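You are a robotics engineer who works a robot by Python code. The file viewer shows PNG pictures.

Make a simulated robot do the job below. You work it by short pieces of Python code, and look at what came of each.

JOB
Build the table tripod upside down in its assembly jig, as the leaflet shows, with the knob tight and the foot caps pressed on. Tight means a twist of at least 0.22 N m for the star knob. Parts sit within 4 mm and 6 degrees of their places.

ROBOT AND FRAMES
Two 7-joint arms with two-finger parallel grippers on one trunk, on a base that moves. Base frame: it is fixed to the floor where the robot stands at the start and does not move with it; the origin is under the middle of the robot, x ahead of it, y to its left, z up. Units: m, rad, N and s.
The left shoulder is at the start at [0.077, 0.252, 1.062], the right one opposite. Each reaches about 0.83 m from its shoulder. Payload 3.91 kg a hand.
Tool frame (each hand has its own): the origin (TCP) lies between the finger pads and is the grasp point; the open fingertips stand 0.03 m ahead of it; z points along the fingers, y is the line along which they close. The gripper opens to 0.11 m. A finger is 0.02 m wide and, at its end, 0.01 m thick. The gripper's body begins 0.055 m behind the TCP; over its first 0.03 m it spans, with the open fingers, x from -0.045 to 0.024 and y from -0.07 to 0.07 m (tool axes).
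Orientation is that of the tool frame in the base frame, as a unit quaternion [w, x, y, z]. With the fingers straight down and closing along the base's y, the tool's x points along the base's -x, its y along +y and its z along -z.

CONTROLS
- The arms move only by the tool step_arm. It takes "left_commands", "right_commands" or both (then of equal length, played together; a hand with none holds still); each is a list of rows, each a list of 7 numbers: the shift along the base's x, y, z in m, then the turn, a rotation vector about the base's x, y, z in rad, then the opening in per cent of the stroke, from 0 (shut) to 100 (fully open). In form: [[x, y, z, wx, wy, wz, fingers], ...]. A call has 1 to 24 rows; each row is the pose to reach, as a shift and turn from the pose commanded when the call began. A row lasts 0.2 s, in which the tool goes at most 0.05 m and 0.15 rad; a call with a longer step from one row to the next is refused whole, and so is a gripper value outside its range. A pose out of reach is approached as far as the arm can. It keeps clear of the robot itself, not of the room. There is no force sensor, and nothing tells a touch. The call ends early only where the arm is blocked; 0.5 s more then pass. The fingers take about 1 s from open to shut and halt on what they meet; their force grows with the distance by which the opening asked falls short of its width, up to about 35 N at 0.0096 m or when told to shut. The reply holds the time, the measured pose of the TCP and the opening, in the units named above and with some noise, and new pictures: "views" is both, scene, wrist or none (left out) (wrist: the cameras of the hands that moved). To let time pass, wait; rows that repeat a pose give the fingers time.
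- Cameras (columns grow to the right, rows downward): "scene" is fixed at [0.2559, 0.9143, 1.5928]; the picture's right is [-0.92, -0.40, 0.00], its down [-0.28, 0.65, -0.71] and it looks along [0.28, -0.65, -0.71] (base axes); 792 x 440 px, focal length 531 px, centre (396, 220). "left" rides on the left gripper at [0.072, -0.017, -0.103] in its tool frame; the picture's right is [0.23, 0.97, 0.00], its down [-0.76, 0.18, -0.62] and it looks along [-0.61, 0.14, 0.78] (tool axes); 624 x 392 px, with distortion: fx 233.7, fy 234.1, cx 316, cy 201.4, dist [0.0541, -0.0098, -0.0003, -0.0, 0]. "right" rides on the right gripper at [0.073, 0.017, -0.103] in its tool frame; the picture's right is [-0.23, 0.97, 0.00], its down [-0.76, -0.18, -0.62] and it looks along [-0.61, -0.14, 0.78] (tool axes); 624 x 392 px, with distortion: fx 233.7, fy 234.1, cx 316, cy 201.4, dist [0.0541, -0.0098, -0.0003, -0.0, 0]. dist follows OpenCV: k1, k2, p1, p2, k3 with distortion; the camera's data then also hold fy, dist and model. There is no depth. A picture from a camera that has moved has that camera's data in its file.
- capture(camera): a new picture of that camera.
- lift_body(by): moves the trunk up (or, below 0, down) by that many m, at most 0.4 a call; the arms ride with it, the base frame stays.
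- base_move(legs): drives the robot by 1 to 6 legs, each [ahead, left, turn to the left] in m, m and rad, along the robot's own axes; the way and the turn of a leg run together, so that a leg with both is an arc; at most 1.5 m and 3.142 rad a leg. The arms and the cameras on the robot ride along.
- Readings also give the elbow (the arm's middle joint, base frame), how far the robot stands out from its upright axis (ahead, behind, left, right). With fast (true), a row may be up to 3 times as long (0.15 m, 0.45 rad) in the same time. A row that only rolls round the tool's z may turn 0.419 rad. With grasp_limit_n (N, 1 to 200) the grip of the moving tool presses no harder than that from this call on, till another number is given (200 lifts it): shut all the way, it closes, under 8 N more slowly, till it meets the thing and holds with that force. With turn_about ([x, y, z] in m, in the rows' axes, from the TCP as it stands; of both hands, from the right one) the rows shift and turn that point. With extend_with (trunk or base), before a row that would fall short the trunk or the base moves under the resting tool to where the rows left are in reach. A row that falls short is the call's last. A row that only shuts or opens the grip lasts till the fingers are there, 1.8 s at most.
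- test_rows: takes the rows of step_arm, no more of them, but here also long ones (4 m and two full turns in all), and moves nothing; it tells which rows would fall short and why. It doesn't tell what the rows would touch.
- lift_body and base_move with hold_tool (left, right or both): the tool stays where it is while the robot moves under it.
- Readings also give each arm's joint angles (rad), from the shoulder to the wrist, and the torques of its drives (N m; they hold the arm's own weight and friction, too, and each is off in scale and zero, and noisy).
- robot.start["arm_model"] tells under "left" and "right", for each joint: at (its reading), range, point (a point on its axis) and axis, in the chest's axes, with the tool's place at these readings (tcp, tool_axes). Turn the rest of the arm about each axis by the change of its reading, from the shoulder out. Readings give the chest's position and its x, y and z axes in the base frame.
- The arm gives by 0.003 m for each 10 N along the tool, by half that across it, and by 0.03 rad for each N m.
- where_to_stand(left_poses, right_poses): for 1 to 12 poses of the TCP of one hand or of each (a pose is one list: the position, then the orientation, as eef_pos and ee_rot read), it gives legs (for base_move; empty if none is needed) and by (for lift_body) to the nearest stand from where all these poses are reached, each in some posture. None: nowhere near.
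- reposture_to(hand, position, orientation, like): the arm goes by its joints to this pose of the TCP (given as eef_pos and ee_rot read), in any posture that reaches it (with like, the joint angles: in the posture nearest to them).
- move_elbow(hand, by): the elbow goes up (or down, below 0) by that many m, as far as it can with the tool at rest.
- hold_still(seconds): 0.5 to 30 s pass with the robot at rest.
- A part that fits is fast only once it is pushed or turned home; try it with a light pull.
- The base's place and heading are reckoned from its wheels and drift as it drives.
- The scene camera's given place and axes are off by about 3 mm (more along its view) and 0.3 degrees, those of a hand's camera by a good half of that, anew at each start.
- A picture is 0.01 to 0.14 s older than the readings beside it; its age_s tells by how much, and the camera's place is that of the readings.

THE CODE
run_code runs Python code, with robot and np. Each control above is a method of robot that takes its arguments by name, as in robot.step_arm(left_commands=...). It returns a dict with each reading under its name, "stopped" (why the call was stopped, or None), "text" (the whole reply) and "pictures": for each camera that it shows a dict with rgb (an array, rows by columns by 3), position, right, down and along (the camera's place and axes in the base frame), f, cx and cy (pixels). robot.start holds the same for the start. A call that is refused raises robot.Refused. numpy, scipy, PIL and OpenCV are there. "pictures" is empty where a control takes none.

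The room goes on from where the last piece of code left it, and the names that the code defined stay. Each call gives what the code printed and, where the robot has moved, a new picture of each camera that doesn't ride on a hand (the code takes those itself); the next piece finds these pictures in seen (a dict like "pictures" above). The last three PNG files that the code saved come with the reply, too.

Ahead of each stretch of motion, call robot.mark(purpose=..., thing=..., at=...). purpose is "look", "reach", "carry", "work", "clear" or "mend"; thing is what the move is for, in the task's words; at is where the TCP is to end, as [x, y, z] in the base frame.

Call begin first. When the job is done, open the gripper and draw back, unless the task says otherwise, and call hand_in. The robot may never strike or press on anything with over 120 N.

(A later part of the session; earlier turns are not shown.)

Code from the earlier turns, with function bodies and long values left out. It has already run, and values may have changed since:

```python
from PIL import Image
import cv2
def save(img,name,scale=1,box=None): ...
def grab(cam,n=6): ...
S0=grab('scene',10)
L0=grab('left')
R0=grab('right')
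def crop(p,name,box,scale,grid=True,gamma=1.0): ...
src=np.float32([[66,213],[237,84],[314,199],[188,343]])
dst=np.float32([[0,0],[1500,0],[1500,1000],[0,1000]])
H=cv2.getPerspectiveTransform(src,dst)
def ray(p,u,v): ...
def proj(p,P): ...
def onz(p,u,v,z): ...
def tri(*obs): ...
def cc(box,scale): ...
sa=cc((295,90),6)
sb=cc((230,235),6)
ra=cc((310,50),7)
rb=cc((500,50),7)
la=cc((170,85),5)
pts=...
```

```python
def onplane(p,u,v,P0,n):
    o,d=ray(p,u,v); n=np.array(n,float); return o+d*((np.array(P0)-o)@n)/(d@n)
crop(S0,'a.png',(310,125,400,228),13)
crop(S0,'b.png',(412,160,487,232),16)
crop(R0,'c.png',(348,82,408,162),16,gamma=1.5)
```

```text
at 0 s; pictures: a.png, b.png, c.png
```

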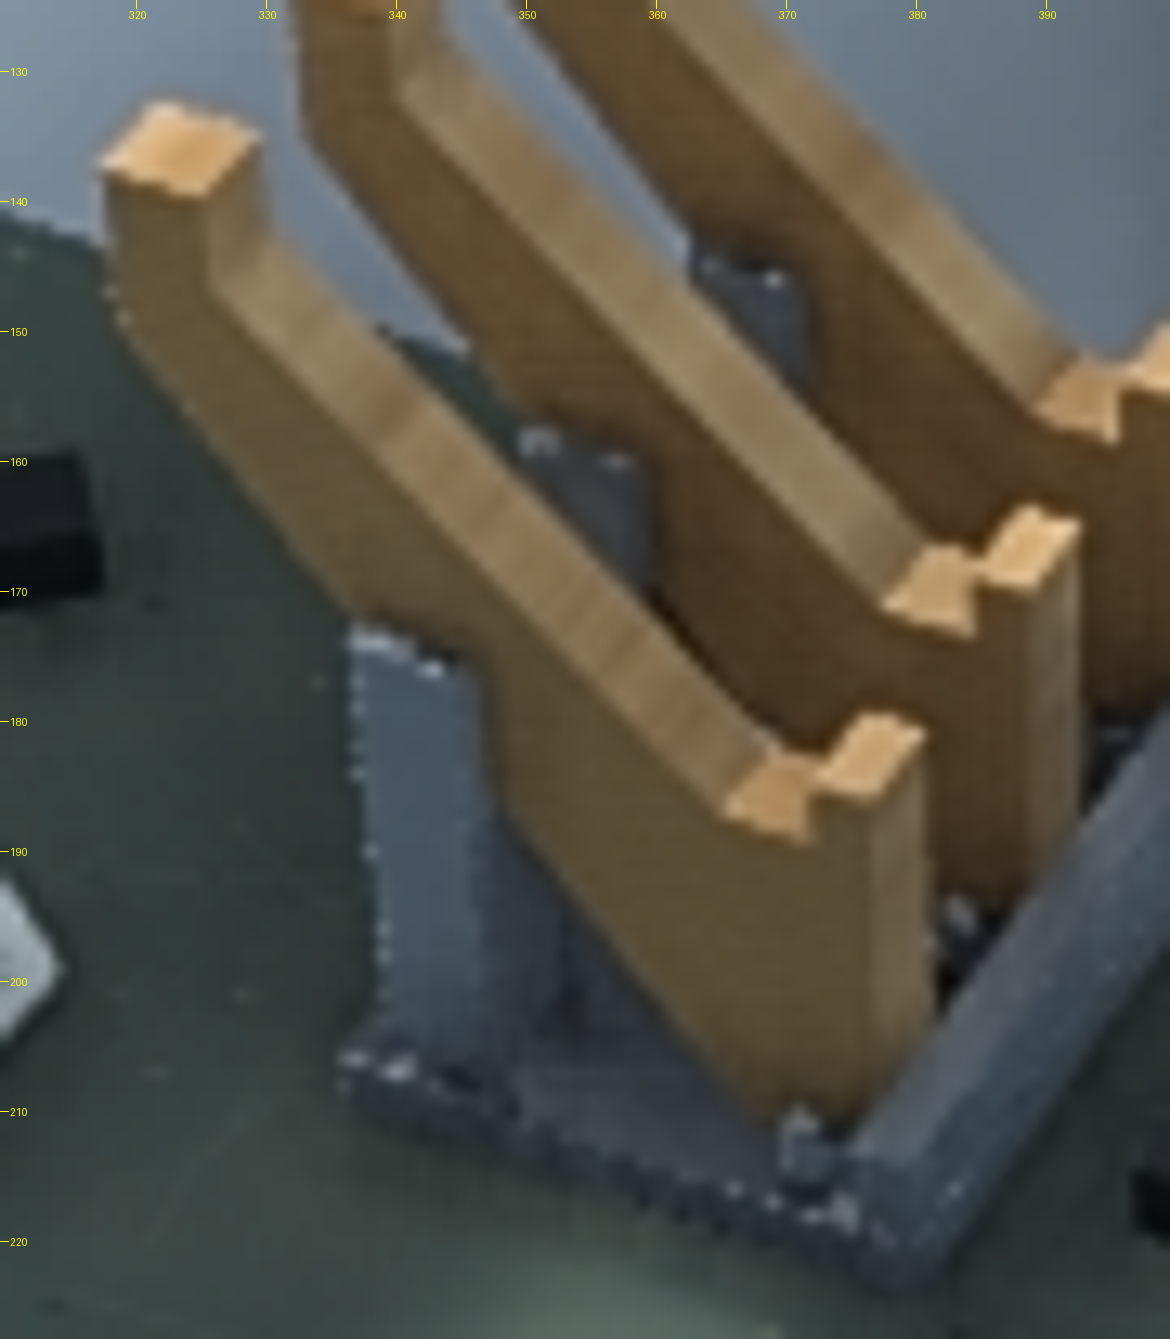

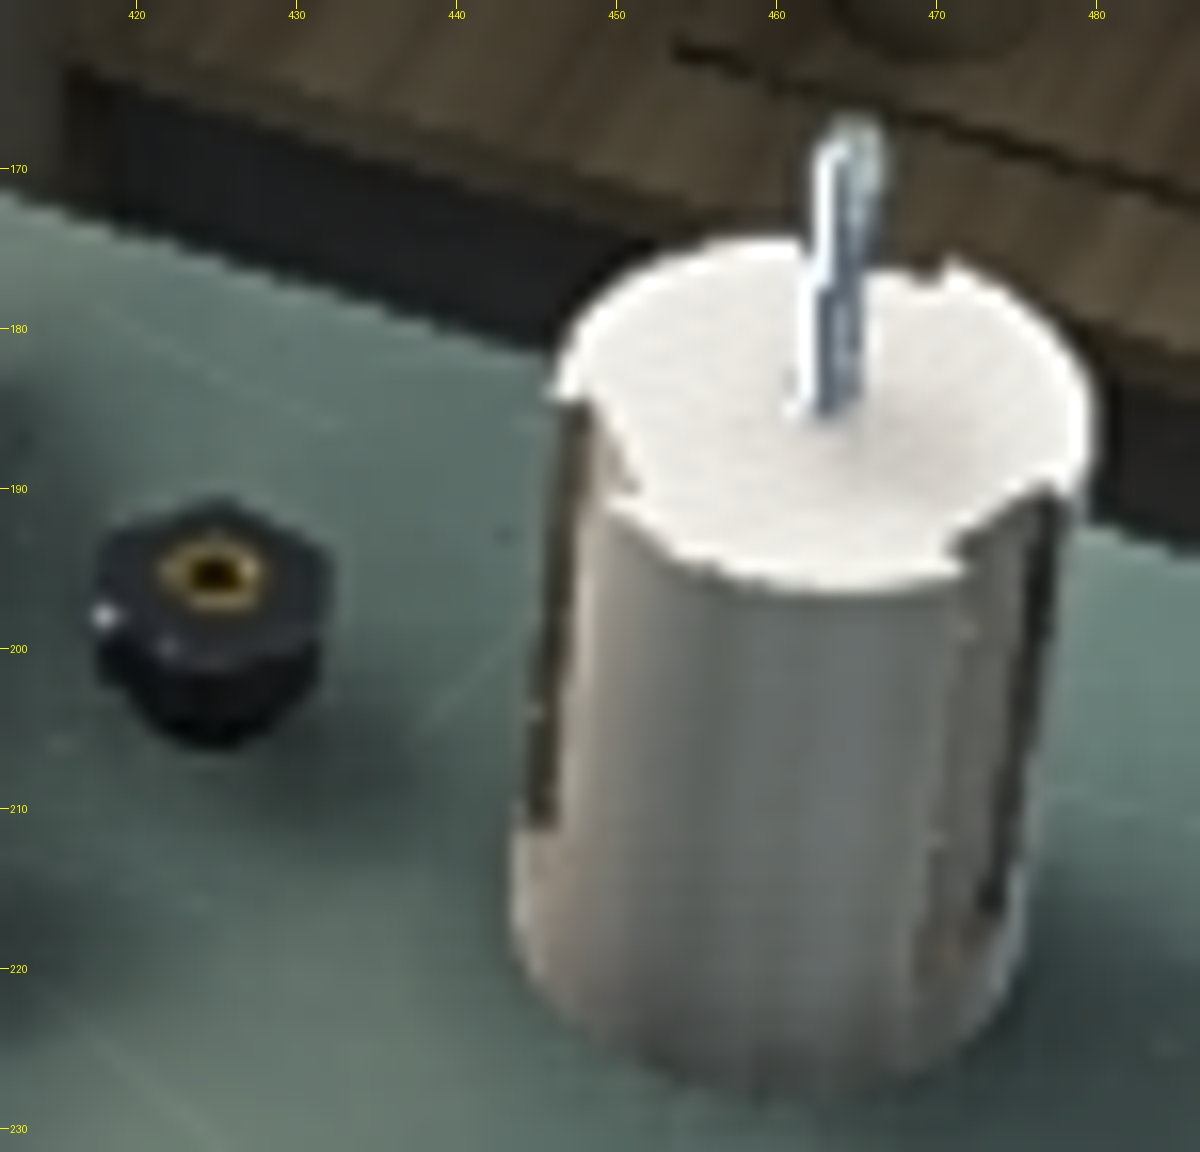

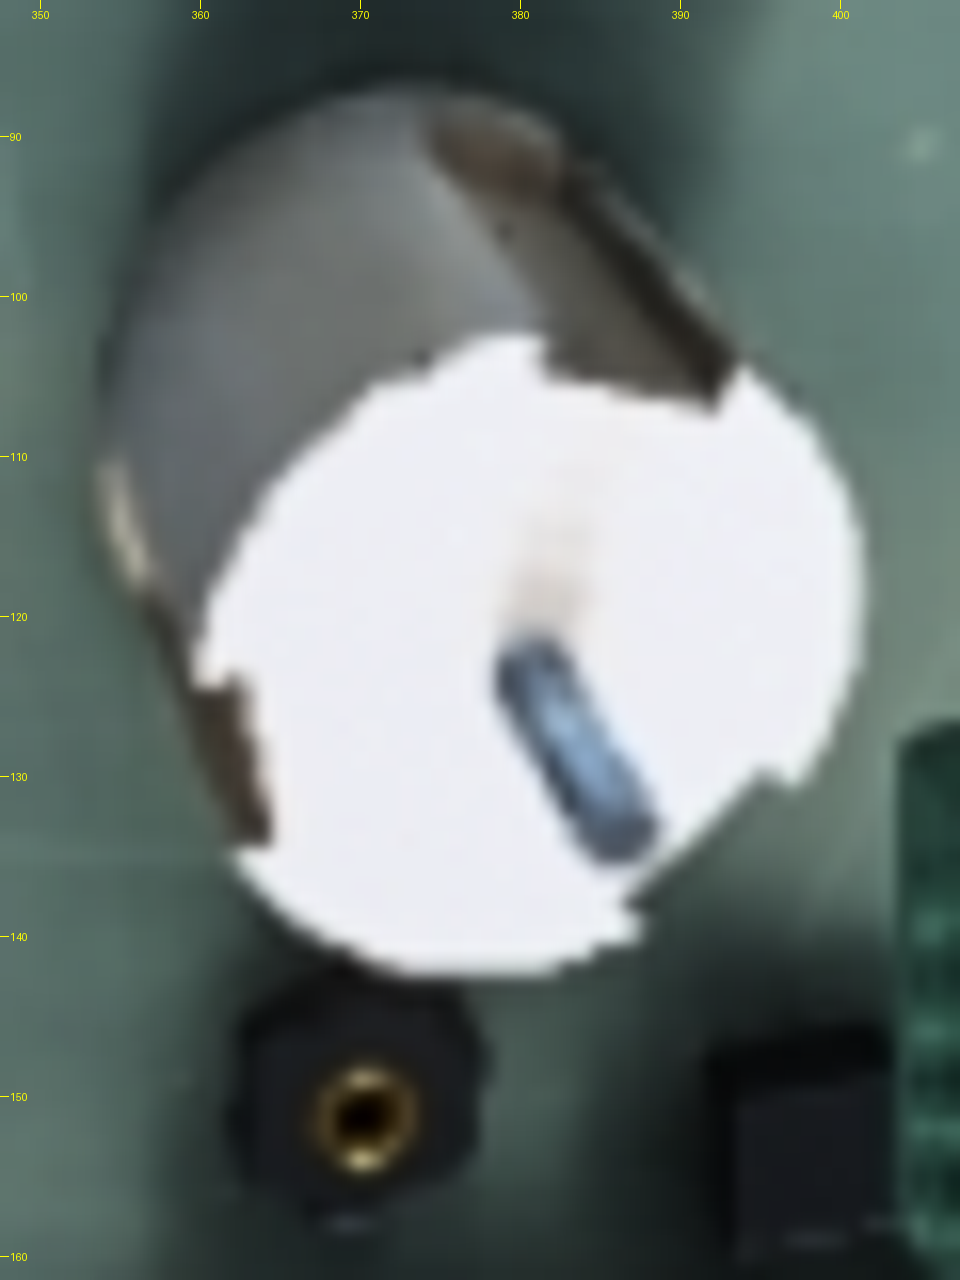

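```python
A=cc((310,125),13);B=cc((412,160),16);C=cc((348,82),16)
print('leg1 near face')
yaw=np.radians(-1.4); n=np.array([-np.sin(yaw),np.cos(yaw),0]); P0=np.array([0.6332,0.1529+0.009,0.85])
for nm,xy in dict(foot_out_top=(100,168),foot_in_top=(203,197),foot_in_low=(210,287),foot_out_low=(120,335),notch_out=(722,812),notch_in=(810,842),lug_out=(812,782),lug_in=(872,798),heel_in=(872,1115),heel_out=(760,1120),under1=(345,612),under2=(500,815)).items():
    print(nm,onplane(S0,*A(*xy),P0,n))
print('foot top corners',[onz(S0,*A(*xy),0.95) for xy in [(100,168),(203,197),(263,132),(160,100)]])
print('lug corners',[onz(S0,*A(*xy),0.853) for xy in [(812,782),(872,798),(925,730),(870,712)]])
print('hub R')
hc=np.array([0.4635,0.0848])
for xy in [(540,340),(545,378),(715,412),(745,368),(795,788),(765,772),(622,905),(640,935),(232,852),(270,845),(243,678),(195,688),(865,580),(480,975),(300,450)]:
    P=onz(R0,*C(*xy),0.853); d=P[:2]-hc; print(xy,P,round(np.linalg.norm(d),4),round(np.degrees(np.arctan2(d[1],d[0])),1))
print('hub S')
for xy in [(550,398),(590,400),(635,490),(608,505),(965,570),(950,545),(1045,485),(1080,500),(950,260),(935,283),(840,592),(1093,420),(750,238)]:
    P=onz(S0,*B(*xy),0.853); d=P[:2]-hc; print(xy,P,round(np.linalg.norm(d),4),round(np.degrees(np.arctan2(d[1],d[0])),1))
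crop(S0,'a.png',(236,250,296,330),15)
crop(S0,'b.png',(370,240,430,325),15)
crop(S0,'c.png',(295,320,375,440),10)
```

```text
leg1 near face
foot_out_top [0.764  0.1587 0.9362]
foot_in_top [0.7451 0.1592 0.9364]
foot_in_low [0.7457 0.1591 0.9185]
foot_out_low [0.7643 0.1587 0.9029]
notch_out [0.6572 0.1613 0.8398]
notch_in [0.641  0.1617 0.8394]
lug_out [0.6402 0.1617 0.8527]
lug_in [0.6293 0.162  0.8533]
heel_in [0.6313 0.1619 0.7813]
heel_out [0.653  0.1614 0.7712]
under1 [0.7265 0.1596 0.8579]
under2 [0.6999 0.1603 0.8232]
foot top corners [array([0.7533, 0.1746, 0.95  ]), array([0.735 , 0.1748, 0.95  ]), array([0.7346, 0.1562, 0.95  ]), array([0.7536, 0.1552, 0.95  ])]
lug corners [array([0.64 , 0.162, 0.853]), array([0.6295, 0.1617, 0.853 ]), array([0.6287, 0.143 , 0.853 ]), array([0.6388, 0.1426, 0.853 ])]
hub R
(540, 340) [0.4291 0.0877 0.853 ] 0.0346 175.1
(545, 378) [0.4329 0.088  0.853 ] 0.0308 173.9
(715, 412) [0.4404 0.1047 0.853 ] 0.0305 139.2
(745, 368) [0.4367 0.1077 0.853 ] 0.0353 139.4
(795, 788) [0.4827 0.1123 0.853 ] 0.0335 55.2
(765, 772) [0.4801 0.1092 0.853 ] 0.0295 55.8
(622, 905) [0.4918 0.0936 0.853 ] 0.0297 17.2
(640, 935) [0.4959 0.0954 0.853 ] 0.0341 18.1
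(232, 852) [0.4755 0.052  0.853 ] 0.0349 -69.9
(270, 845) [0.4757 0.0562 0.853 ] 0.0311 -66.9
(243, 678) [0.4564 0.0551 0.853 ] 0.0305 -103.4
(195, 688) [0.4563 0.05   0.853 ] 0.0355 -101.7
(865, 580) [0.4614 0.1196 0.853 ] 0.0349 93.4
(480, 975) [0.4965 0.0777 0.853 ] 0.0337 -12.1
(300, 450) [0.4341 0.0632 0.853 ] 0.0365 -143.7
hub S
(550, 398) [0.4978 0.0987 0.853 ] 0.037 22.0
(590, 400) [0.4928 0.0969 0.853 ] 0.0317 22.5
(635, 490) [0.4815 0.1113 0.853 ] 0.032 55.9
(608, 505) [0.4837 0.1155 0.853 ] 0.0367 56.6
(965, 570) [0.4373 0.1088 0.853 ] 0.0355 137.4
(950, 545) [0.4406 0.105  0.853 ] 0.0305 138.6
(1045, 485) [0.4329 0.0889 0.853 ] 0.0309 172.3
(1080, 500) [0.4278 0.0899 0.853 ] 0.0361 171.9
(950, 260) [0.4582 0.0507 0.853 ] 0.0345 -98.9
(935, 283) [0.4586 0.0561 0.853 ] 0.0292 -99.8
(840, 592) [0.4508 0.1193 0.853 ] 0.0368 110.3
(1093, 420) [0.431  0.0741 0.853 ] 0.0342 -161.9
(750, 238) [0.4842 0.0572 0.853 ] 0.0345 -53.1
at 0 s; pictures: a.png, b.png, c.png
```

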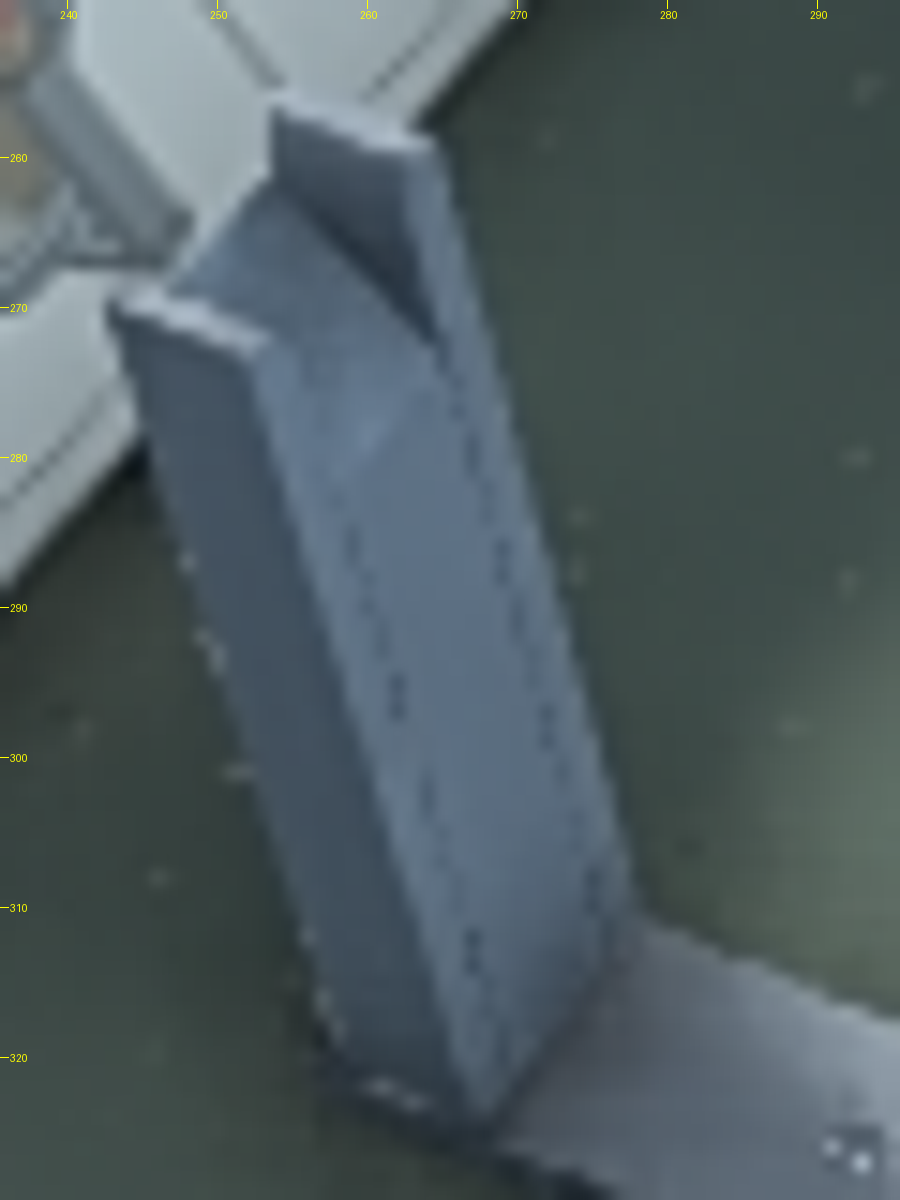

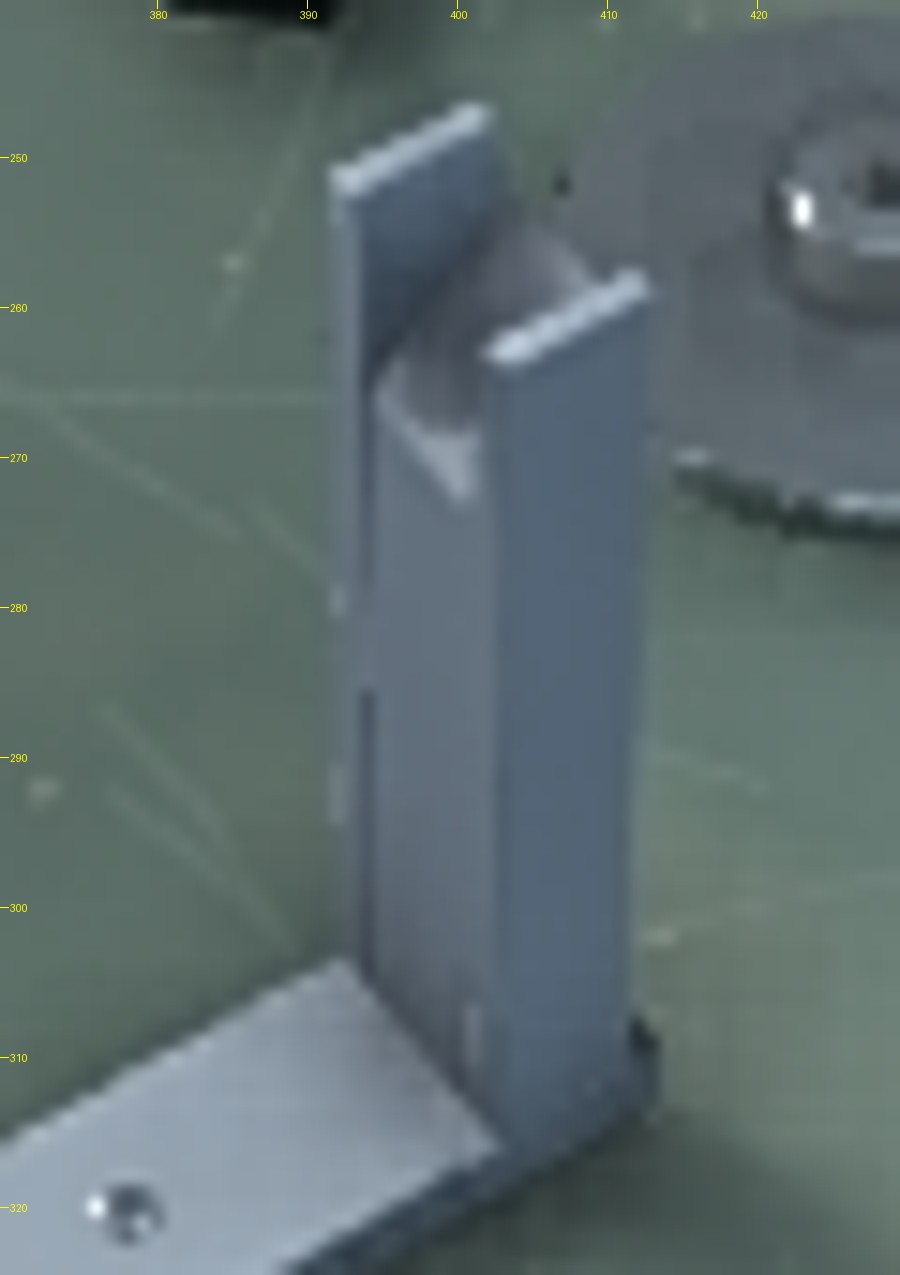

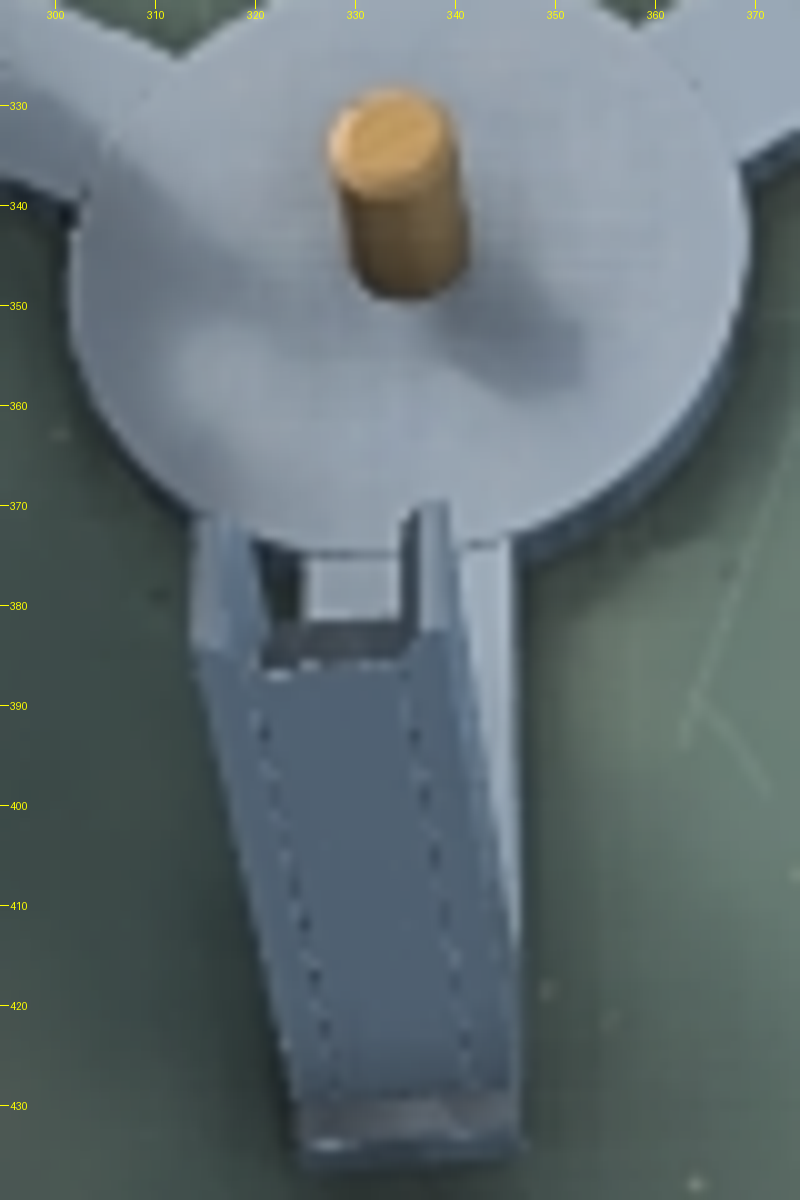

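```python
from scipy.optimize import least_squares
from scipy.spatial.transform import Rotation as Rot
A=cc((236,250),15);B=cc((370,240),15);C=cc((295,320),10)
# (cam,u,v,arm,r-index,side,level)
obs=[(S0,*A(108,312),0,1,1,1),(S0,*A(255,358),0,0,1,1),(S0,*A(436,142),0,0,-1,1),(S0,*A(285,92),0,1,-1,1),(S0,*A(478,1135),0,0,1,0),(S0,*A(640,915),0,0,-1,0),
(S0,*B(330,172),2,0,1,1),(S0,*B(475,100),2,1,1,1),(S0,*B(505,370),2,0,-1,1),(S0,*B(652,293),2,1,-1,1),(S0,*B(338,957),2,0,1,0),(S0,*B(505,1150),2,0,-1,0),
(S0,*C(193,648),1,1,-1,1),(S0,*C(450,628),1,1,1,1),(S0,*C(447,500),1,0,1,1),(S0,*C(197,515),1,0,-1,1),(S0,*C(300,1105),1,1,-1,0),(S0,*C(518,1095),1,1,1,0),
(R0,*rb(640,455),2,1,1,1),(R0,*rb(715,490),2,0,1,1),(R0,*rb(352,825),0,0,-1,0),(R0,*rb(478,800),0,0,1,0),(R0,*rb(765,1168),0,1,-1,1),(R0,*rb(812,1108),0,0,-1,1),
(L0,*la(826,642),2,1,1,1),(L0,*la(858,667),2,0,1,1)]
def jp(x,k,ri,s,lv):
    a=x[2]+k*2*np.pi/3; r=x[3+ri]; return np.array([x[0]+r*np.cos(a)-s*x[5]*np.sin(a),x[1]+r*np.sin(a)+s*x[5]*np.cos(a),x[6+lv]])
def res(x): return np.concatenate([proj(p,jp(x,k,ri,s,lv))-[u,v] for p,u,v,k,ri,s,lv in obs])
r=least_squares(res,[0.56,0.487,-0.02,0.13,0.15,0.015,0.765,0.9],loss='soft_l1'); print(r.x,np.degrees(r.x[2])); print(res(r.x).reshape(-1,2).round(1).T)
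print('cap3',onz(S0,*sa(101,440),0.772))
print('table',[onz(S0,u,v,0.757) for u,v in [(506.5,199.5),(283,134),(65,339),(394,438)]])
print('leaflet',[onz(S0,u,v,0.757) for u,v in [(188,343),(314,199),(111,305)]])
def qdown(psi):
    c,s=np.cos(psi),np.sin(psi); R=np.array([[c,s,0],[s,-c,0],[0,0,-1]]); q=Rot.from_matrix(R).as_quat(); return [q[3],q[0],q[1],q[2]]
d=np.radians
poses=[[0.4635,0.085,0.85]+qdown(d(180)),[0.68,0.034,0.855]+qdown(d(180)),[0.68,0.034,0.95]+qdown(d(180)),[0.81,0.09,0.79]+qdown(d(180)),[0.64,0.485,0.87]+qdown(d(180)),[0.52,0.557,0.87]+qdown(d(300)),[0.52,0.417,0.87]+qdown(d(60)),[0.715,0.483,1.0]+qdown(d(180)),[0.485,0.623,1.0]+qdown(d(210))]
print(robot.where_to_stand(left_poses=poses)['text'])
crop(S0,'a.png',(500,0,792,440),3)
```

```text
[ 0.5593  0.4892 -0.0313  0.1336  0.1534  0.0176  0.7662  0.9149] -1.7945452057212645
[[-0.7 -0.7 -0.1  0.3 -0.   0.1 -0.1 -0.2  0.2 -0.  -0.2 -0.7  0.  -0.1  0.2  0.  -0.4  0.2 -0.6 -0.4 -0.1  0.1  0.7  0.2  0.8  0.7]
 [-0.9  0.  -0.3 -0.8 -0.3  0.   0.2  0.1  0.   0.  -0.1 -0.3 -0.1  0.  -0.1  0.2  0.2 -0.5  0.  -0.6 -1.4 -0.6 -0.3  0.2 -0.7 -0.7]]
cap3 [0.8525 0.0663 0.772 ]
table [array([ 0.3829, -0.0136,  0.757 ]), array([ 0.9932, -0.0243,  0.757 ]), array([1.0178, 0.6712, 0.757 ]), array([0.3981, 0.5961, 0.757 ])]
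leaflet [array([0.8078, 0.5882, 0.757 ]), array([0.7911, 0.1636, 0.757 ]), array([0.9976, 0.5803, 0.757 ])]
legs: [[0.075, 0.075, 0.0], [0.0, 0.0, -0.524]]
by: 0.0
at 0 s; pictures: scene, a.png
```

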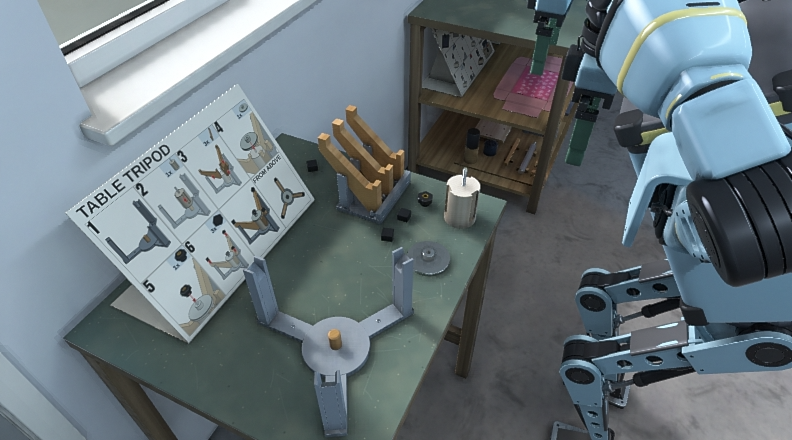

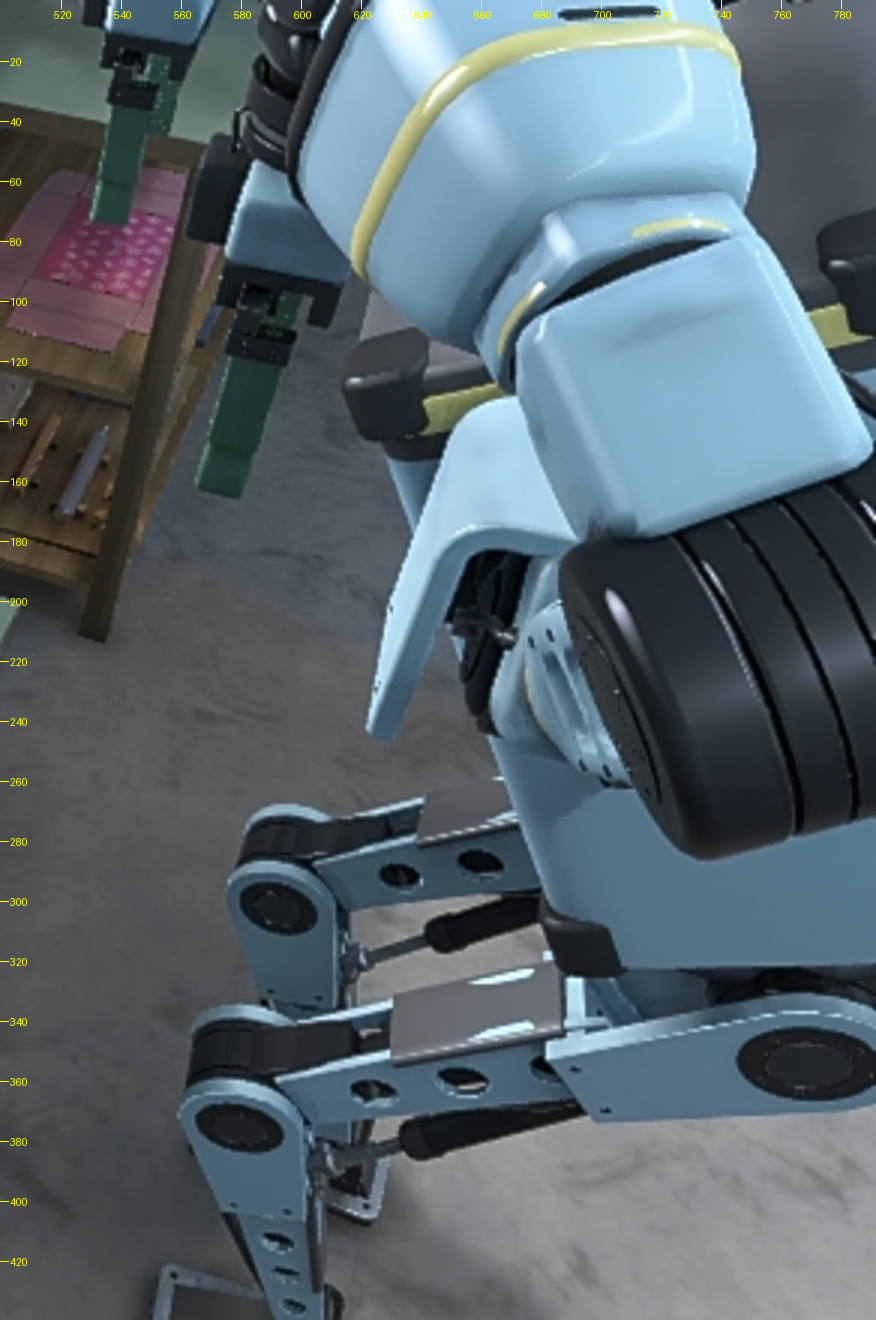

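```python
AM=robot.start['arm_model']['left']
def fk(q,chp,chR,AM=AM):
    R=np.eye(3);t=np.zeros(3);pts=[]
    for i in range(7):
        p=np.array(AM['point'][i]);a=np.array(AM['axis'][i]);a=a/np.linalg.norm(a)
        pts.append(chp+chR@(R@p+t))
        Ri=Rot.from_rotvec(a*(q[i]-AM['at'][i])).as_matrix()
        t=R@(p-Ri@p)+t; R=R@Ri
    T=np.array(AM['tool_axes']).T
    return chp+chR@(R@np.array(AM['tcp'])+t), chR@R@T, pts
st=robot.start
chp0=np.array(st['chest position']);chR0=np.array(st['chest axes']).T
print(fk(st['left_joint angles'],chp0,chR0))
def Rdown(psi):
    c,s=np.cos(psi),np.sin(psi); return np.array([[c,s,0],[s,-c,0],[0,0,-1]])
def Rz(a): return Rot.from_rotvec([0,0,a]).as_matrix()
lo,hi=np.array(AM['range']).T
def ik(P,Rt,chp,chR,q0,ez=None,free7=True):
    l=lo.copy();h=hi.copy()
    if free7: l[6]=-10;h[6]=10
    def f(q):
        p,R,pts=fk(q,chp,chR); e=[*(p-P)*10,*Rot.from_matrix(R@Rt.T).as_rotvec()]
        if ez is not None: e.append(0.3*(pts[3][2]-ez))
        return np.concatenate([e,0.002*(q-q0)])
    r=least_squares(f,np.clip(q0,l+1e-3,h-1e-3),bounds=(l,h)); p,R,pts=fk(r.x,chp,chR)
    return r.x,np.linalg.norm(p-P),pts[3]
keys={'hub':([0.4635,0.085,0.85],180),'leg3':([0.68,0.034,0.855],180),'leg1up':([0.68,0.152,0.98],180),'cap3':([0.8525,0.066,0.79],180),'j0':([0.64,0.485,0.87],180),'jc':([0.56,0.487,0.92],180),'j120':([0.52,0.557,0.87],180),'j240':([0.52,0.417,0.87],180),'f0':([0.715,0.483,1.0],180),'f120':([0.485,0.623,1.0],180),'f240':([0.48,0.354,1.0],180)}
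for (bx,by,bh) in [(0.075,0.075,-0.524),(0.12,0.06,-0.4),(0.17,0,0)]:
    chp=np.array([bx,by,0])+Rz(bh)@chp0; chR=Rz(bh)@chR0
    print('stand',bx,by,bh,'shoulder',fk(st['left_joint angles'],chp,chR)[2][1])
    for k,(P,ps) in keys.items():
        for ez in (1.1,):
            q,e,el=ik(np.array(P),Rdown(d(ps)),chp,chR,np.array([1.5,1.2,0.3,1.5,-0.3,1.2,-1.5]),ez); print(k,q.round(2),round(e,4),el.round(2))
print('knee',onplane(S0,560,370,[0,0.17,0],[0,1,0]),onplane(S0,575,295,[0,-0.08,0],[0,1,0]),'foot',onz(S0,553,422,0.02),'table leg',onz(S0,463,376,0.0))
print('chest bib',onplane(S0,624,244,[0,0.12,0],[0,1,0]))
```

```text
(array([0.262 , 0.2546, 1.1771]), array([[-1.    ,  0.    , -0.0013],
       [ 0.    ,  1.    , -0.0012],
       [ 0.0013, -0.0012, -1.    ]]), [array([0.0767, 0.1821, 1.0616]), array([0.0767, 0.2521, 1.0616]), array([0.079 , 0.332 , 1.1214]), array([0.1022, 0.5039, 1.2799]), array([0.1605, 0.4323, 1.325 ]), array([0.2624, 0.2549, 1.367 ]), array([0.2622, 0.2547, 1.3121])])
stand 0.075 0.075 -0.524 shoulder [0.2676 0.2549 1.0616]
hub [ 2.35  0.94 -1.89  2.5  -1.61  1.38 -1.07] 0.0 [0.58 0.36 1.1 ]
leg3 [ 2.32  0.82 -1.88  1.7  -1.46  1.38 -1.77] 0.0 [0.59 0.32 1.1 ]
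leg1up [-0.77  2.    1.6   1.83 -1.41  1.78 -1.91] 0.0 [0.55 0.42 1.1 ]
cap3 [ 2.29  0.41 -2.57  0.72 -0.71  1.14 -2.59] 0.0 [0.6  0.2  1.09]
j0 [-1.15  1.19  1.65  1.83 -1.53  1.51 -2.73] 0.0 [0.35 0.58 1.08]
jc [-1.15  0.96  1.79  2.08 -1.45  1.62 -2.71] 0.0 [0.27 0.59 1.09]
j120 [-1.15  0.79  1.6   2.01 -1.51  1.46 -2.96] 0.0 [0.21 0.58 1.09]
j240 [-1.15  0.94  1.64  2.36 -1.55  1.48 -2.45] 0.0 [0.26 0.59 1.09]
f0 [-1.15  1.49  2.1   1.45 -1.6   1.95 -2.82] 0.0 [0.43 0.54 1.08]
f120 [-1.12  0.73  1.96  1.8  -1.41  1.85 -3.19] 0.0 [0.19 0.58 1.1 ]
f240 [-1.15  1.05  2.21  2.47 -1.11  1.83 -2.15] 0.0 [0.3  0.59 1.1 ]
stand 0.12 0.06 -0.4 shoulder [0.2888 0.2623 1.0616]
hub [ 2.31  0.74 -1.84  2.51 -1.59  1.38 -0.99] 0.0013 [0.61 0.35 1.1 ]
leg3 [ 2.3   0.69 -1.84  1.77 -1.47  1.38 -1.69] 0.0 [0.61 0.33 1.1 ]
leg1up [ 2.31  1.02 -1.46  1.9  -1.4   1.79 -1.83] 0.0 [0.57 0.43 1.1 ]
cap3 [ 2.32  0.36 -2.43  0.9  -0.88  1.11 -2.45] 0.0 [0.62 0.23 1.1 ]
j0 [-1.15  1.26  1.67  1.92 -1.54  1.52 -2.69] 0.0 [0.35 0.59 1.07]
jc [-1.15  1.02  1.81  2.16 -1.45  1.62 -2.69] 0.0 [0.27 0.59 1.09]
j120 [-1.15  0.85  1.61  2.09 -1.52  1.46 -2.95] 0.0 [0.21 0.59 1.09]
j240 [-1.15  1.02  1.65  2.44 -1.55  1.49 -2.43] 0.0 [0.27 0.6  1.09]
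f0 [ 1.03  1.67 -0.18  1.56 -1.48  1.86 -2.77] 0.0 [0.43 0.56 1.1 ]
f120 [-1.13  0.79  1.98  1.86 -1.39  1.85 -3.19] 0.0 [0.19 0.58 1.1 ]
f240 [-1.15  1.16  2.26  2.51 -1.04  1.84 -2.11] 0.0022 [0.31 0.59 1.1 ]
stand 0.17 0 0 shoulder [0.2467 0.2521 1.0616]
hub [ 2.28  0.46 -1.78  2.45 -1.6   1.38 -1.16] 0.0 [0.56 0.37 1.1 ]
leg3 [ 2.27  0.29 -1.8   1.62 -1.45  1.38 -1.84] 0.0 [0.57 0.32 1.1 ]
leg1up [ 2.25  0.6  -1.4   1.75 -1.43  1.79 -1.97] 0.0 [0.54 0.42 1.1 ]
cap3 [ 2.18 -0.19 -2.57  0.43 -0.6   1.25 -2.72] 0.0002 [0.57 0.17 1.05]
j0 [ 2.65  1.33 -2.19  1.75 -1.47  1.44 -2.77] 0.0 [0.35 0.57 1.1 ]
jc [ 0.82  1.68 -0.19  2.01 -1.44  1.59 -2.73] 0.0 [0.27 0.58 1.1 ]
j120 [-1.15  1.38  1.69  1.95 -1.55  1.54 -2.96] 0.0 [0.21 0.58 1.07]
j240 [-1.15  1.53  1.71  2.29 -1.57  1.56 -2.47] 0.0 [0.26 0.59 1.06]
f0 [-0.8   2.05  1.66  1.35 -1.53  1.86 -2.87] 0.0 [0.42 0.53 1.1 ]
f120 [-1.15  1.34  2.07  1.74 -1.47  1.92 -3.18] 0.0 [0.2  0.58 1.08]
f240 [ 0.03  1.67  1.01  2.41 -1.15  1.82 -2.18] 0.0 [0.29 0.58 1.1 ]
knee [0.1547 0.17   0.4447] [ 0.1614 -0.08    0.4306] foot [0.1018 0.0775 0.02  ] table leg [0.4021 0.031  0.    ]
chest bib [0.1324 0.12   0.8491]
at 0 s; pictures: none, as the robot has not moved
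```

```python
def q2R(q): return Rot.from_quat([q[1],q[2],q[3],q[0]]).as_matrix()
def trows(seq,P0,psi0,shift=(0,0,0)):
    rows=[];pp=np.array(P0);ps=psi0
    for P,psi in seq:
        P=np.array(P)-shift; n=max(1,int(np.ceil(abs(psi-ps)/130)))
        for i in range(1,n+1):
            a=d(ps+(psi-ps)*i/n-psi0); a=(a+np.pi)%(2*np.pi)-np.pi
            rows.append([*(pp+(P-pp)*i/n-P0),0,0,a,100])
        pp=P;ps=psi
    return [[float(x) for x in r] for r in rows]
P0=np.array(st['left_eef_pos'])
for dx in (0.17,0.185):
  for name,seq in dict(
    a=[([0.4635,0.085,0.98],156),([0.4635,0.085,0.85],156),([0.4635,0.085,0.95],156),([0.56,0.3,1.02],140),([0.56,0.487,1.0],118),([0.56,0.487,0.86],118),([0.56,0.487,1.02],118),([0.68,0.152,1.02],178),([0.68,0.152,0.86],178),([0.68,0.152,1.03],178),([0.64,0.486,1.03],178),([0.64,0.486,0.87],178),([0.64,0.486,1.02],178),([0.68,0.09,1.0],178)],
    b=[([0.68,0.034,1.0],178),([0.68,0.034,0.86],178),([0.68,0.034,1.04],178),([0.6,0.35,1.05],60),([0.52,0.557,1.04],-62),([0.52,0.557,0.87],-62),([0.52,0.557,1.04],-62),([0.68,0.09,1.04],178),([0.52,0.417,1.04],58),([0.52,0.417,0.87],58)],
    c=[([0.7,0.1,1.0],150),([0.8525,0.066,0.9],120),([0.8525,0.066,0.79],120),([0.8525,0.066,0.9],120),([0.715,0.483,1.03],90),([0.715,0.483,0.97],90),([0.48,0.354,1.03],60),([0.48,0.354,0.97],60),([0.485,0.623,1.03],30),([0.485,0.623,0.97],30)]).items():
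    try: print(dx,name,robot.test_rows(left_commands=trows(seq,P0,180,np.array([dx,0,0])))['text'])
    except robot.Refused as e: print('refused',e)
```

```text
0.17 a left hand would fall short: row 1, 2, 3, 4, 5, 6, 7, 8, 14 (row 1: the arm would meet the robot's body; short by 0.085 m and 0.14 rad; another posture of the arm reaches the last pose; with extend_with the robot looks for a place from which the rows are in reach)
0.17 b left hand would fall short: row 1, 2, 3, 4, 5, 8, 9, 10, 11 (row 1: joint 2 at its end (1 is at the shoulder); short by 0.142 m and 0.017 rad; another posture of the arm reaches the last pose; with extend_with the robot looks for a place from which the rows are in reach)
0.17 c left hand would fall short: row 1, 2, 3, 4, 5, 6, 7, 8, 9, 10 (row 1: joint 2 at its end (1 is at the shoulder); short by 0.076 m and 0.122 rad; another posture of the arm reaches the last pose; with extend_with the robot looks for a place from which the rows are in reach)
0.185 a left hand would fall short: row 1, 2, 3, 4, 5, 6, 7, 8, 14 (row 1: the arm would meet the robot's body; short by 0.093 m and 0.14 rad; another posture of the arm reaches the last pose; with extend_with the robot looks for a place from which the rows are in reach)
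0.185 b left hand would fall short: row 1, 2, 3, 4, 5, 8, 9, 10, 11 (row 1: joint 2 at its end (1 is at the shoulder); short by 0.137 m and 0.0 rad; another posture of the arm reaches the last pose; with extend_with the robot looks for a place from which the rows are in reach)
0.185 c left hand would fall short: row 1, 2, 3, 4, 5, 6, 7, 8, 9, 10 (row 1: joint 2 at its end (1 is at the shoulder); short by 0.067 m and 0.105 rad; another posture of the arm reaches the last pose; with extend_with the robot looks for a place from which the rows are in reach)
at 0 s; pictures: scene
```

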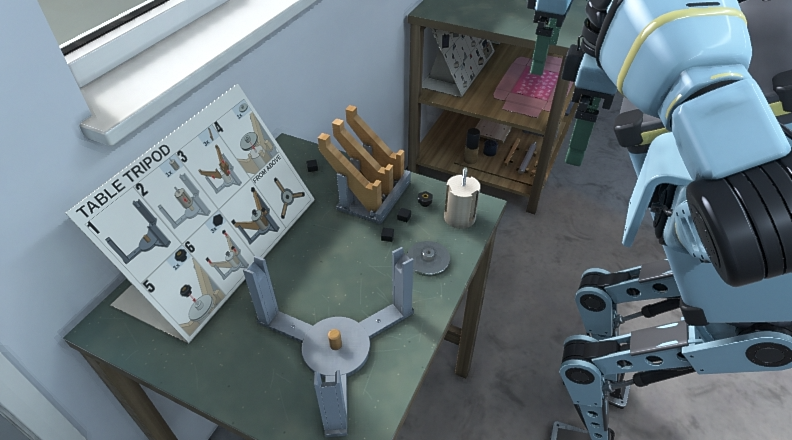

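```python
PR=np.array(st['right_eef_pos'])
SEQ=dict(
    a=[([0.55,0.085,1.05],200),([0.4635,0.085,0.95],216),([0.4635,0.085,0.85],216),([0.4635,0.085,0.95],216),([0.56,0.3,1.04],200),([0.56,0.487,1.04],178),([0.56,0.487,0.86],178),([0.56,0.487,1.02],178),([0.68,0.152,1.02],178),([0.68,0.152,0.86],178),([0.68,0.152,1.03],178),([0.64,0.486,1.03],178),([0.64,0.486,0.87],178),([0.64,0.486,1.02],178),([0.68,0.09,1.0],178)],
    b=[([0.68,0.034,1.0],178),([0.68,0.034,0.86],178),([0.68,0.034,1.04],178),([0.6,0.35,1.05],240),([0.52,0.557,1.04],298),([0.52,0.557,0.87],298),([0.52,0.557,1.04],298),([0.68,0.09,1.04],178),([0.52,0.417,1.04],418),([0.52,0.417,0.87],418)],
    c=[([0.7,0.1,1.0],220),([0.8525,0.066,0.9],270),([0.8525,0.066,0.79],270),([0.8525,0.066,0.9],270),([0.715,0.483,1.03],270),([0.715,0.483,0.97],270),([0.48,0.354,1.03],300),([0.48,0.354,0.97],300),([0.485,0.623,1.03],300),([0.485,0.623,0.97],300),([0.4837,0.227,0.95],270),([0.4837,0.227,0.80],270),([0.552,0.073,0.9],270),([0.552,0.073,0.79],270)])
for dx in (0.15,0.17,0.185):
  for name,seq in SEQ.items():
    m=[([P[0]-dx,-P[1],P[2]],360-ps) for P,ps in seq]
    try: print(dx,name,robot.test_rows(right_commands=trows(m,PR,180))['text'])
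    except robot.Refused as e: print('refused',e)
```

```text
0.15 a every row is in reach
0.15 b right hand would fall short: row 5, 7, 8, 9, 10, 11 (row 5: joint 1, 6 at its end (1 is at the shoulder); short by 0.054 m and 0.244 rad; another posture of the arm reaches the last pose; with extend_with the robot looks for a place from which the rows are in reach)
0.15 c right hand would fall short: row 2, 3, 4 (row 2: the arm is stretched; short by 0.014 m and 0.07 rad; another posture of the arm reaches the last pose; with extend_with the robot looks for a place from which the rows are in reach)
0.17 a every row is in reach
0.17 b right hand would fall short: row 5, 6, 8, 9, 10, 11 (row 5: joint 1, 6 at its end (1 is at the shoulder); short by 0.081 m and 0.367 rad; another posture of the arm reaches the last pose; with extend_with the robot looks for a place from which the rows are in reach)
0.17 c right hand would fall short: row 11, 12, 13 (row 11: joint 4 at its end (1 is at the shoulder); short by 0.062 m and 0.087 rad; another posture of the arm reaches the last pose; with extend_with the robot looks for a place from which the rows are in reach)
0.185 a every row is in reach
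0.185 b right hand would fall short: row 5, 6, 8, 9, 10, 11 (row 5: joint 1, 6 at its end (1 is at the shoulder); short by 0.099 m and 0.454 rad; another posture of the arm reaches the last pose; with extend_with the robot looks for a place from which the rows are in reach)
0.185 c right hand would fall short: row 11, 12, 13 (row 11: joint 4 at its end (1 is at the shoulder); short by 0.112 m and 0.157 rad; another posture of the arm reaches the last pose; with extend_with the robot looks for a place from which the rows are in reach)
at 0 s; pictures: scene
```

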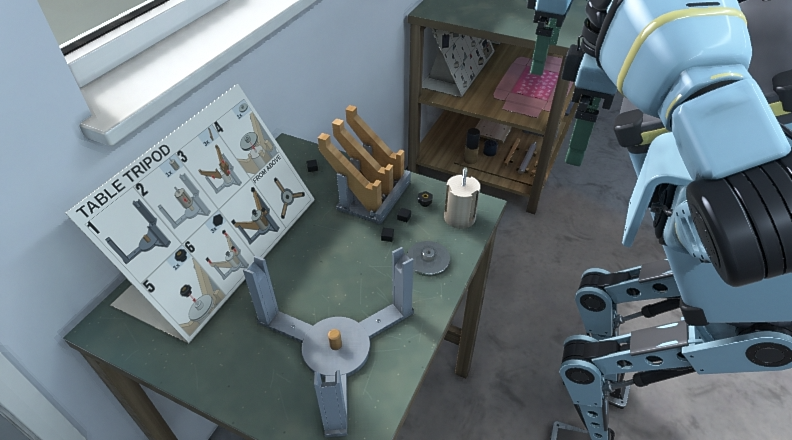

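```python
SEQ=dict(
    a=[([0.55,0.15,1.02],200),([0.4635,0.085,0.95],216),([0.4635,0.085,0.85],216),([0.4635,0.085,0.93],216),([0.6,0.3,0.95],200),([0.56,0.487,0.94],178),([0.56,0.487,0.86],178),([0.56,0.487,0.97],178),([0.68,0.152,0.99],178),([0.68,0.152,0.86],178),([0.68,0.152,0.97],178),([0.6,0.35,1.02],240),([0.52,0.557,1.02],298),([0.52,0.557,0.87],298),([0.52,0.557,1.0],298),([0.68,0.09,1.0],178)],
    b=[([0.68,0.034,1.0],178),([0.68,0.034,0.86],178),([0.68,0.034,0.97],178),([0.64,0.486,0.98],178),([0.64,0.486,0.87],178),([0.64,0.486,1.0],178),([0.68,0.09,1.0],178),([0.52,0.417,1.0],418),([0.52,0.417,0.87],418),([0.52,0.417,1.0],418),([0.4837,0.227,0.95],330),([0.4837,0.227,0.80],330),([0.56,0.487,1.0],330),([0.56,0.487,0.92],330),([0.56,0.487,0.92],180),([0.56,0.487,0.92],480)],
    c=[([0.552,0.073,0.9],270),([0.552,0.073,0.79],270),([0.715,0.483,1.01],270),([0.715,0.483,0.97],270),([0.48,0.354,1.01],300),([0.48,0.354,0.97],300),([0.485,0.623,1.01],300),([0.485,0.623,0.97],300),([0.7,0.1,1.0],270),([0.8525,0.066,0.85],270),([0.8525,0.066,0.79],270)])
for dx,dy,h in [(0.15,0,0),(0.17,0,0),(0.15,0.05,0),(0.15,0.1,0),(0.13,0.1,0),(0.12,0.14,0),(0.2,0.03,0.25)]:
  for name,seq in SEQ.items():
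    m=[]
    for P,ps in seq:
        Q=Rz(-h)@(np.array(P)-[dx,dy,0]); m.append(([Q[0],-Q[1],Q[2]],360-(ps-np.degrees(h))))
    try: print(dx,dy,h,name,robot.test_rows(right_commands=trows(m,PR,180))['text'].split('; another')[0])
    except robot.Refused as e: print('refused',e)
```

```text
0.15 0 0 a every row is in reach
0.15 0 0 b right hand would fall short: row 9, 10, 11, 12, 19, 20 (row 9: joint 6, 7 at its end (1 is at the shoulder); short by 0.06 m and 1.361 rad
0.15 0 0 c right hand would fall short: row 10, 11 (row 10: the arm is stretched; short by 0.014 m and 0.0 rad; the last pose is in reach with the trunk moved by -0.1 m; with extend_with the robot looks for a place from which the rows are in reach)
0.17 0 0 a every row is in reach
0.17 0 0 b right hand would fall short: row 9, 10, 11, 12, 13, 14, 19, 20 (row 9: joint 6, 7 at its end (1 is at the shoulder); short by 0.058 m and 1.344 rad
0.17 0 0 c every row is in reach
0.15 0.05 0 a every row is in reach
0.15 0.05 0 b right hand would fall short: row 9, 10, 11, 12, 19, 20 (row 9: joint 6, 7 at its end (1 is at the shoulder); short by 0.053 m and 1.187 rad
0.15 0.05 0 c right hand would fall short: row 10, 11 (row 10: the arm is stretched; short by 0.038 m and 0.0 rad; the last pose is in reach with the trunk moved by -0.25 m; with extend_with the robot looks for a place from which the rows are in reach)
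0.15 0.1 0 a every row is in reach
0.15 0.1 0 b right hand would fall short: row 9, 10, 11, 12, 19, 20 (row 9: joint 6, 7 at its end (1 is at the shoulder); short by 0.046 m and 1.03 rad
0.15 0.1 0 c right hand would fall short: row 10, 11 (row 10: the arm would meet the robot's body; short by 0.071 m and 0.0 rad; no clear posture reaches the last pose from here; it does with the base 0.1 m ahead and 0.0 to the left and the trunk moved by -0.15; with extend_with the robot looks for a place from which the rows are in reach)
0.13 0.1 0 a every row is in reach
0.13 0.1 0 b right hand would fall short: row 9, 10, 11, 12, 19, 20 (row 9: joint 6, 7 at its end (1 is at the shoulder); short by 0.048 m and 1.065 rad
0.13 0.1 0 c right hand would fall short: row 10, 11 (row 10: the arm would meet the robot's body; short by 0.1 m and 0.0 rad; no clear posture reaches the last pose from here; it does with the base 0.1 m ahead and 0.0 to the left and the trunk moved by -0.15; with extend_with the robot looks for a place from which the rows are in reach)
0.12 0.14 0 a every row is in reach
0.12 0.14 0 b right hand would fall short: row 1, 3, 9, 10, 11, 12, 19, 20 (row 1: the arm would meet the robot's body; short by 0.02 m and 0.0 rad
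0.12 0.14 0 c right hand would fall short: row 10, 11 (row 10: the arm would meet the robot's body; short by 0.16 m and 0.0 rad; no clear posture reaches the last pose from here; it does with the base 0.2 m ahead and 0.0 to the left; with extend_with the robot looks for a place from which the rows are in reach)
0.2 0.03 0.25 a right hand would fall short: row 2 (row 2: the arm would meet the robot's body; short by 0.025 m and 0.052 rad
0.2 0.03 0.25 b right hand would fall short: row 9, 10, 11, 12, 19, 20 (row 9: joint 6, 7 at its end (1 is at the shoulder); short by 0.055 m and 1.257 rad
0.2 0.03 0.25 c right hand would fall short: row 10, 11 (row 10: the arm would meet the robot's body; short by 0.098 m and 0.0 rad; no clear posture reaches the last pose from here; it does with the base 0.071 m ahead and 0.071 to the left; with extend_with the robot looks for a place from which the rows are in reach)
at 0 s; pictures: scene
```

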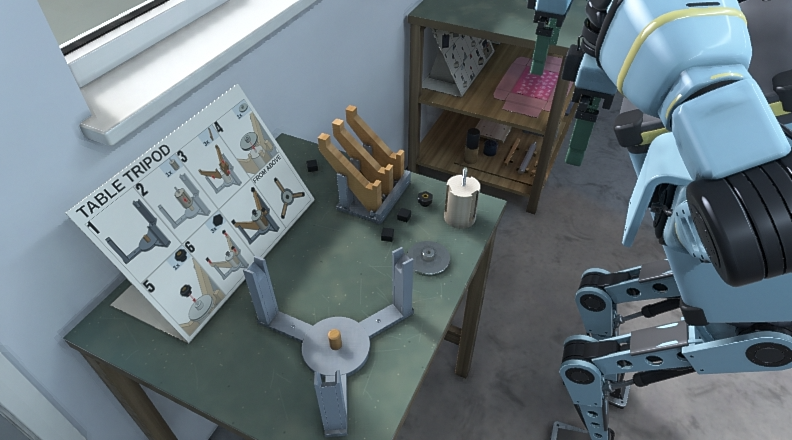

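```python
def trows(seq,P0,psi0,shift=(0,0,0)):
    rows=[];pp=np.array(P0);ps=psi0
    for P,psi in seq:
        P=np.array(P)-shift; n=max(1,int(np.ceil(abs(psi-ps)/130)))
        for i in range(1,n+1):
            a=d(ps+(psi-ps)*i/n-psi0)
            rows.append([*(pp+(P-pp)*i/n-P0),0,0,a,100])
        pp=P;ps=psi
    return [[float(x) for x in r] for r in rows]
for dx,dy,h in [(0.17,0,0),(0.17,0.02,0)]:
  for name,seq in SEQ.items():
    m=[]
    for P,ps in seq:
        Q=Rz(-h)@(np.array(P)-[dx,dy,0]); m.append(([Q[0],-Q[1],Q[2]],360-(ps-np.degrees(h))))
    try: print(dx,dy,h,name,robot.test_rows(right_commands=trows(m,PR,180))['text'].split('; another')[0])
    except robot.Refused as e: print('refused',e)
chp=np.array([0.17,0,0])+chp0
for ez in (1.05,1.1,1.15,1.2,1.25):
    print(ez,ik(np.array([0.55,0.15,1.02]),Rdown(d(200)),chp,chR0,np.array([2.3,0.6,-1.4,1.8,-1.4,1.8,-1.5]),ez))
```

```text
0.17 0 0 a every row is in reach
0.17 0 0 b right hand would fall short: row 12, 13, 14 (row 12: joint 4 at its end (1 is at the shoulder); short by 0.009 m and 0.07 rad
0.17 0 0 c every row is in reach
0.17 0.02 0 a every row is in reach
0.17 0.02 0 b right hand would fall short: row 13, 14 (row 13: joint 4 at its end (1 is at the shoulder); short by 0.148 m and 0.0 rad
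0.17 0.02 0 c every row is in reach
1.05 (array([ 2.1157,  0.6239, -1.0342,  2.1694, -1.2671,  2.0071, -1.1829]), np.float64(1.830912139694752e-05), array([0.5322, 0.4256, 1.0719]))
1.1 (array([ 2.2297,  0.6699, -1.1656,  2.1693, -1.232 ,  1.904 , -1.2199]), np.float64(1.1407553968269847e-07), array([0.5224, 0.4371, 1.1001]))
1.15 (array([ 2.4495,  0.7188, -1.4147,  2.1693, -1.1645,  1.7288, -1.2904]), np.float64(9.166714976880241e-08), array([0.5019, 0.449 , 1.15  ]))
1.2 (array([ 2.6844,  0.7231, -1.6786,  2.1693, -1.0855,  1.5584, -1.3719]), np.float64(1.221852514888752e-07), array([0.4779, 0.45  , 1.1998]))
1.25 (array([ 2.9198,  0.6786, -1.9449,  2.1693, -0.9862,  1.3878, -1.4733]), np.float64(1.7823520839850726e-07), array([0.4499, 0.4393, 1.2496]))
at 0 s; pictures: scene
```

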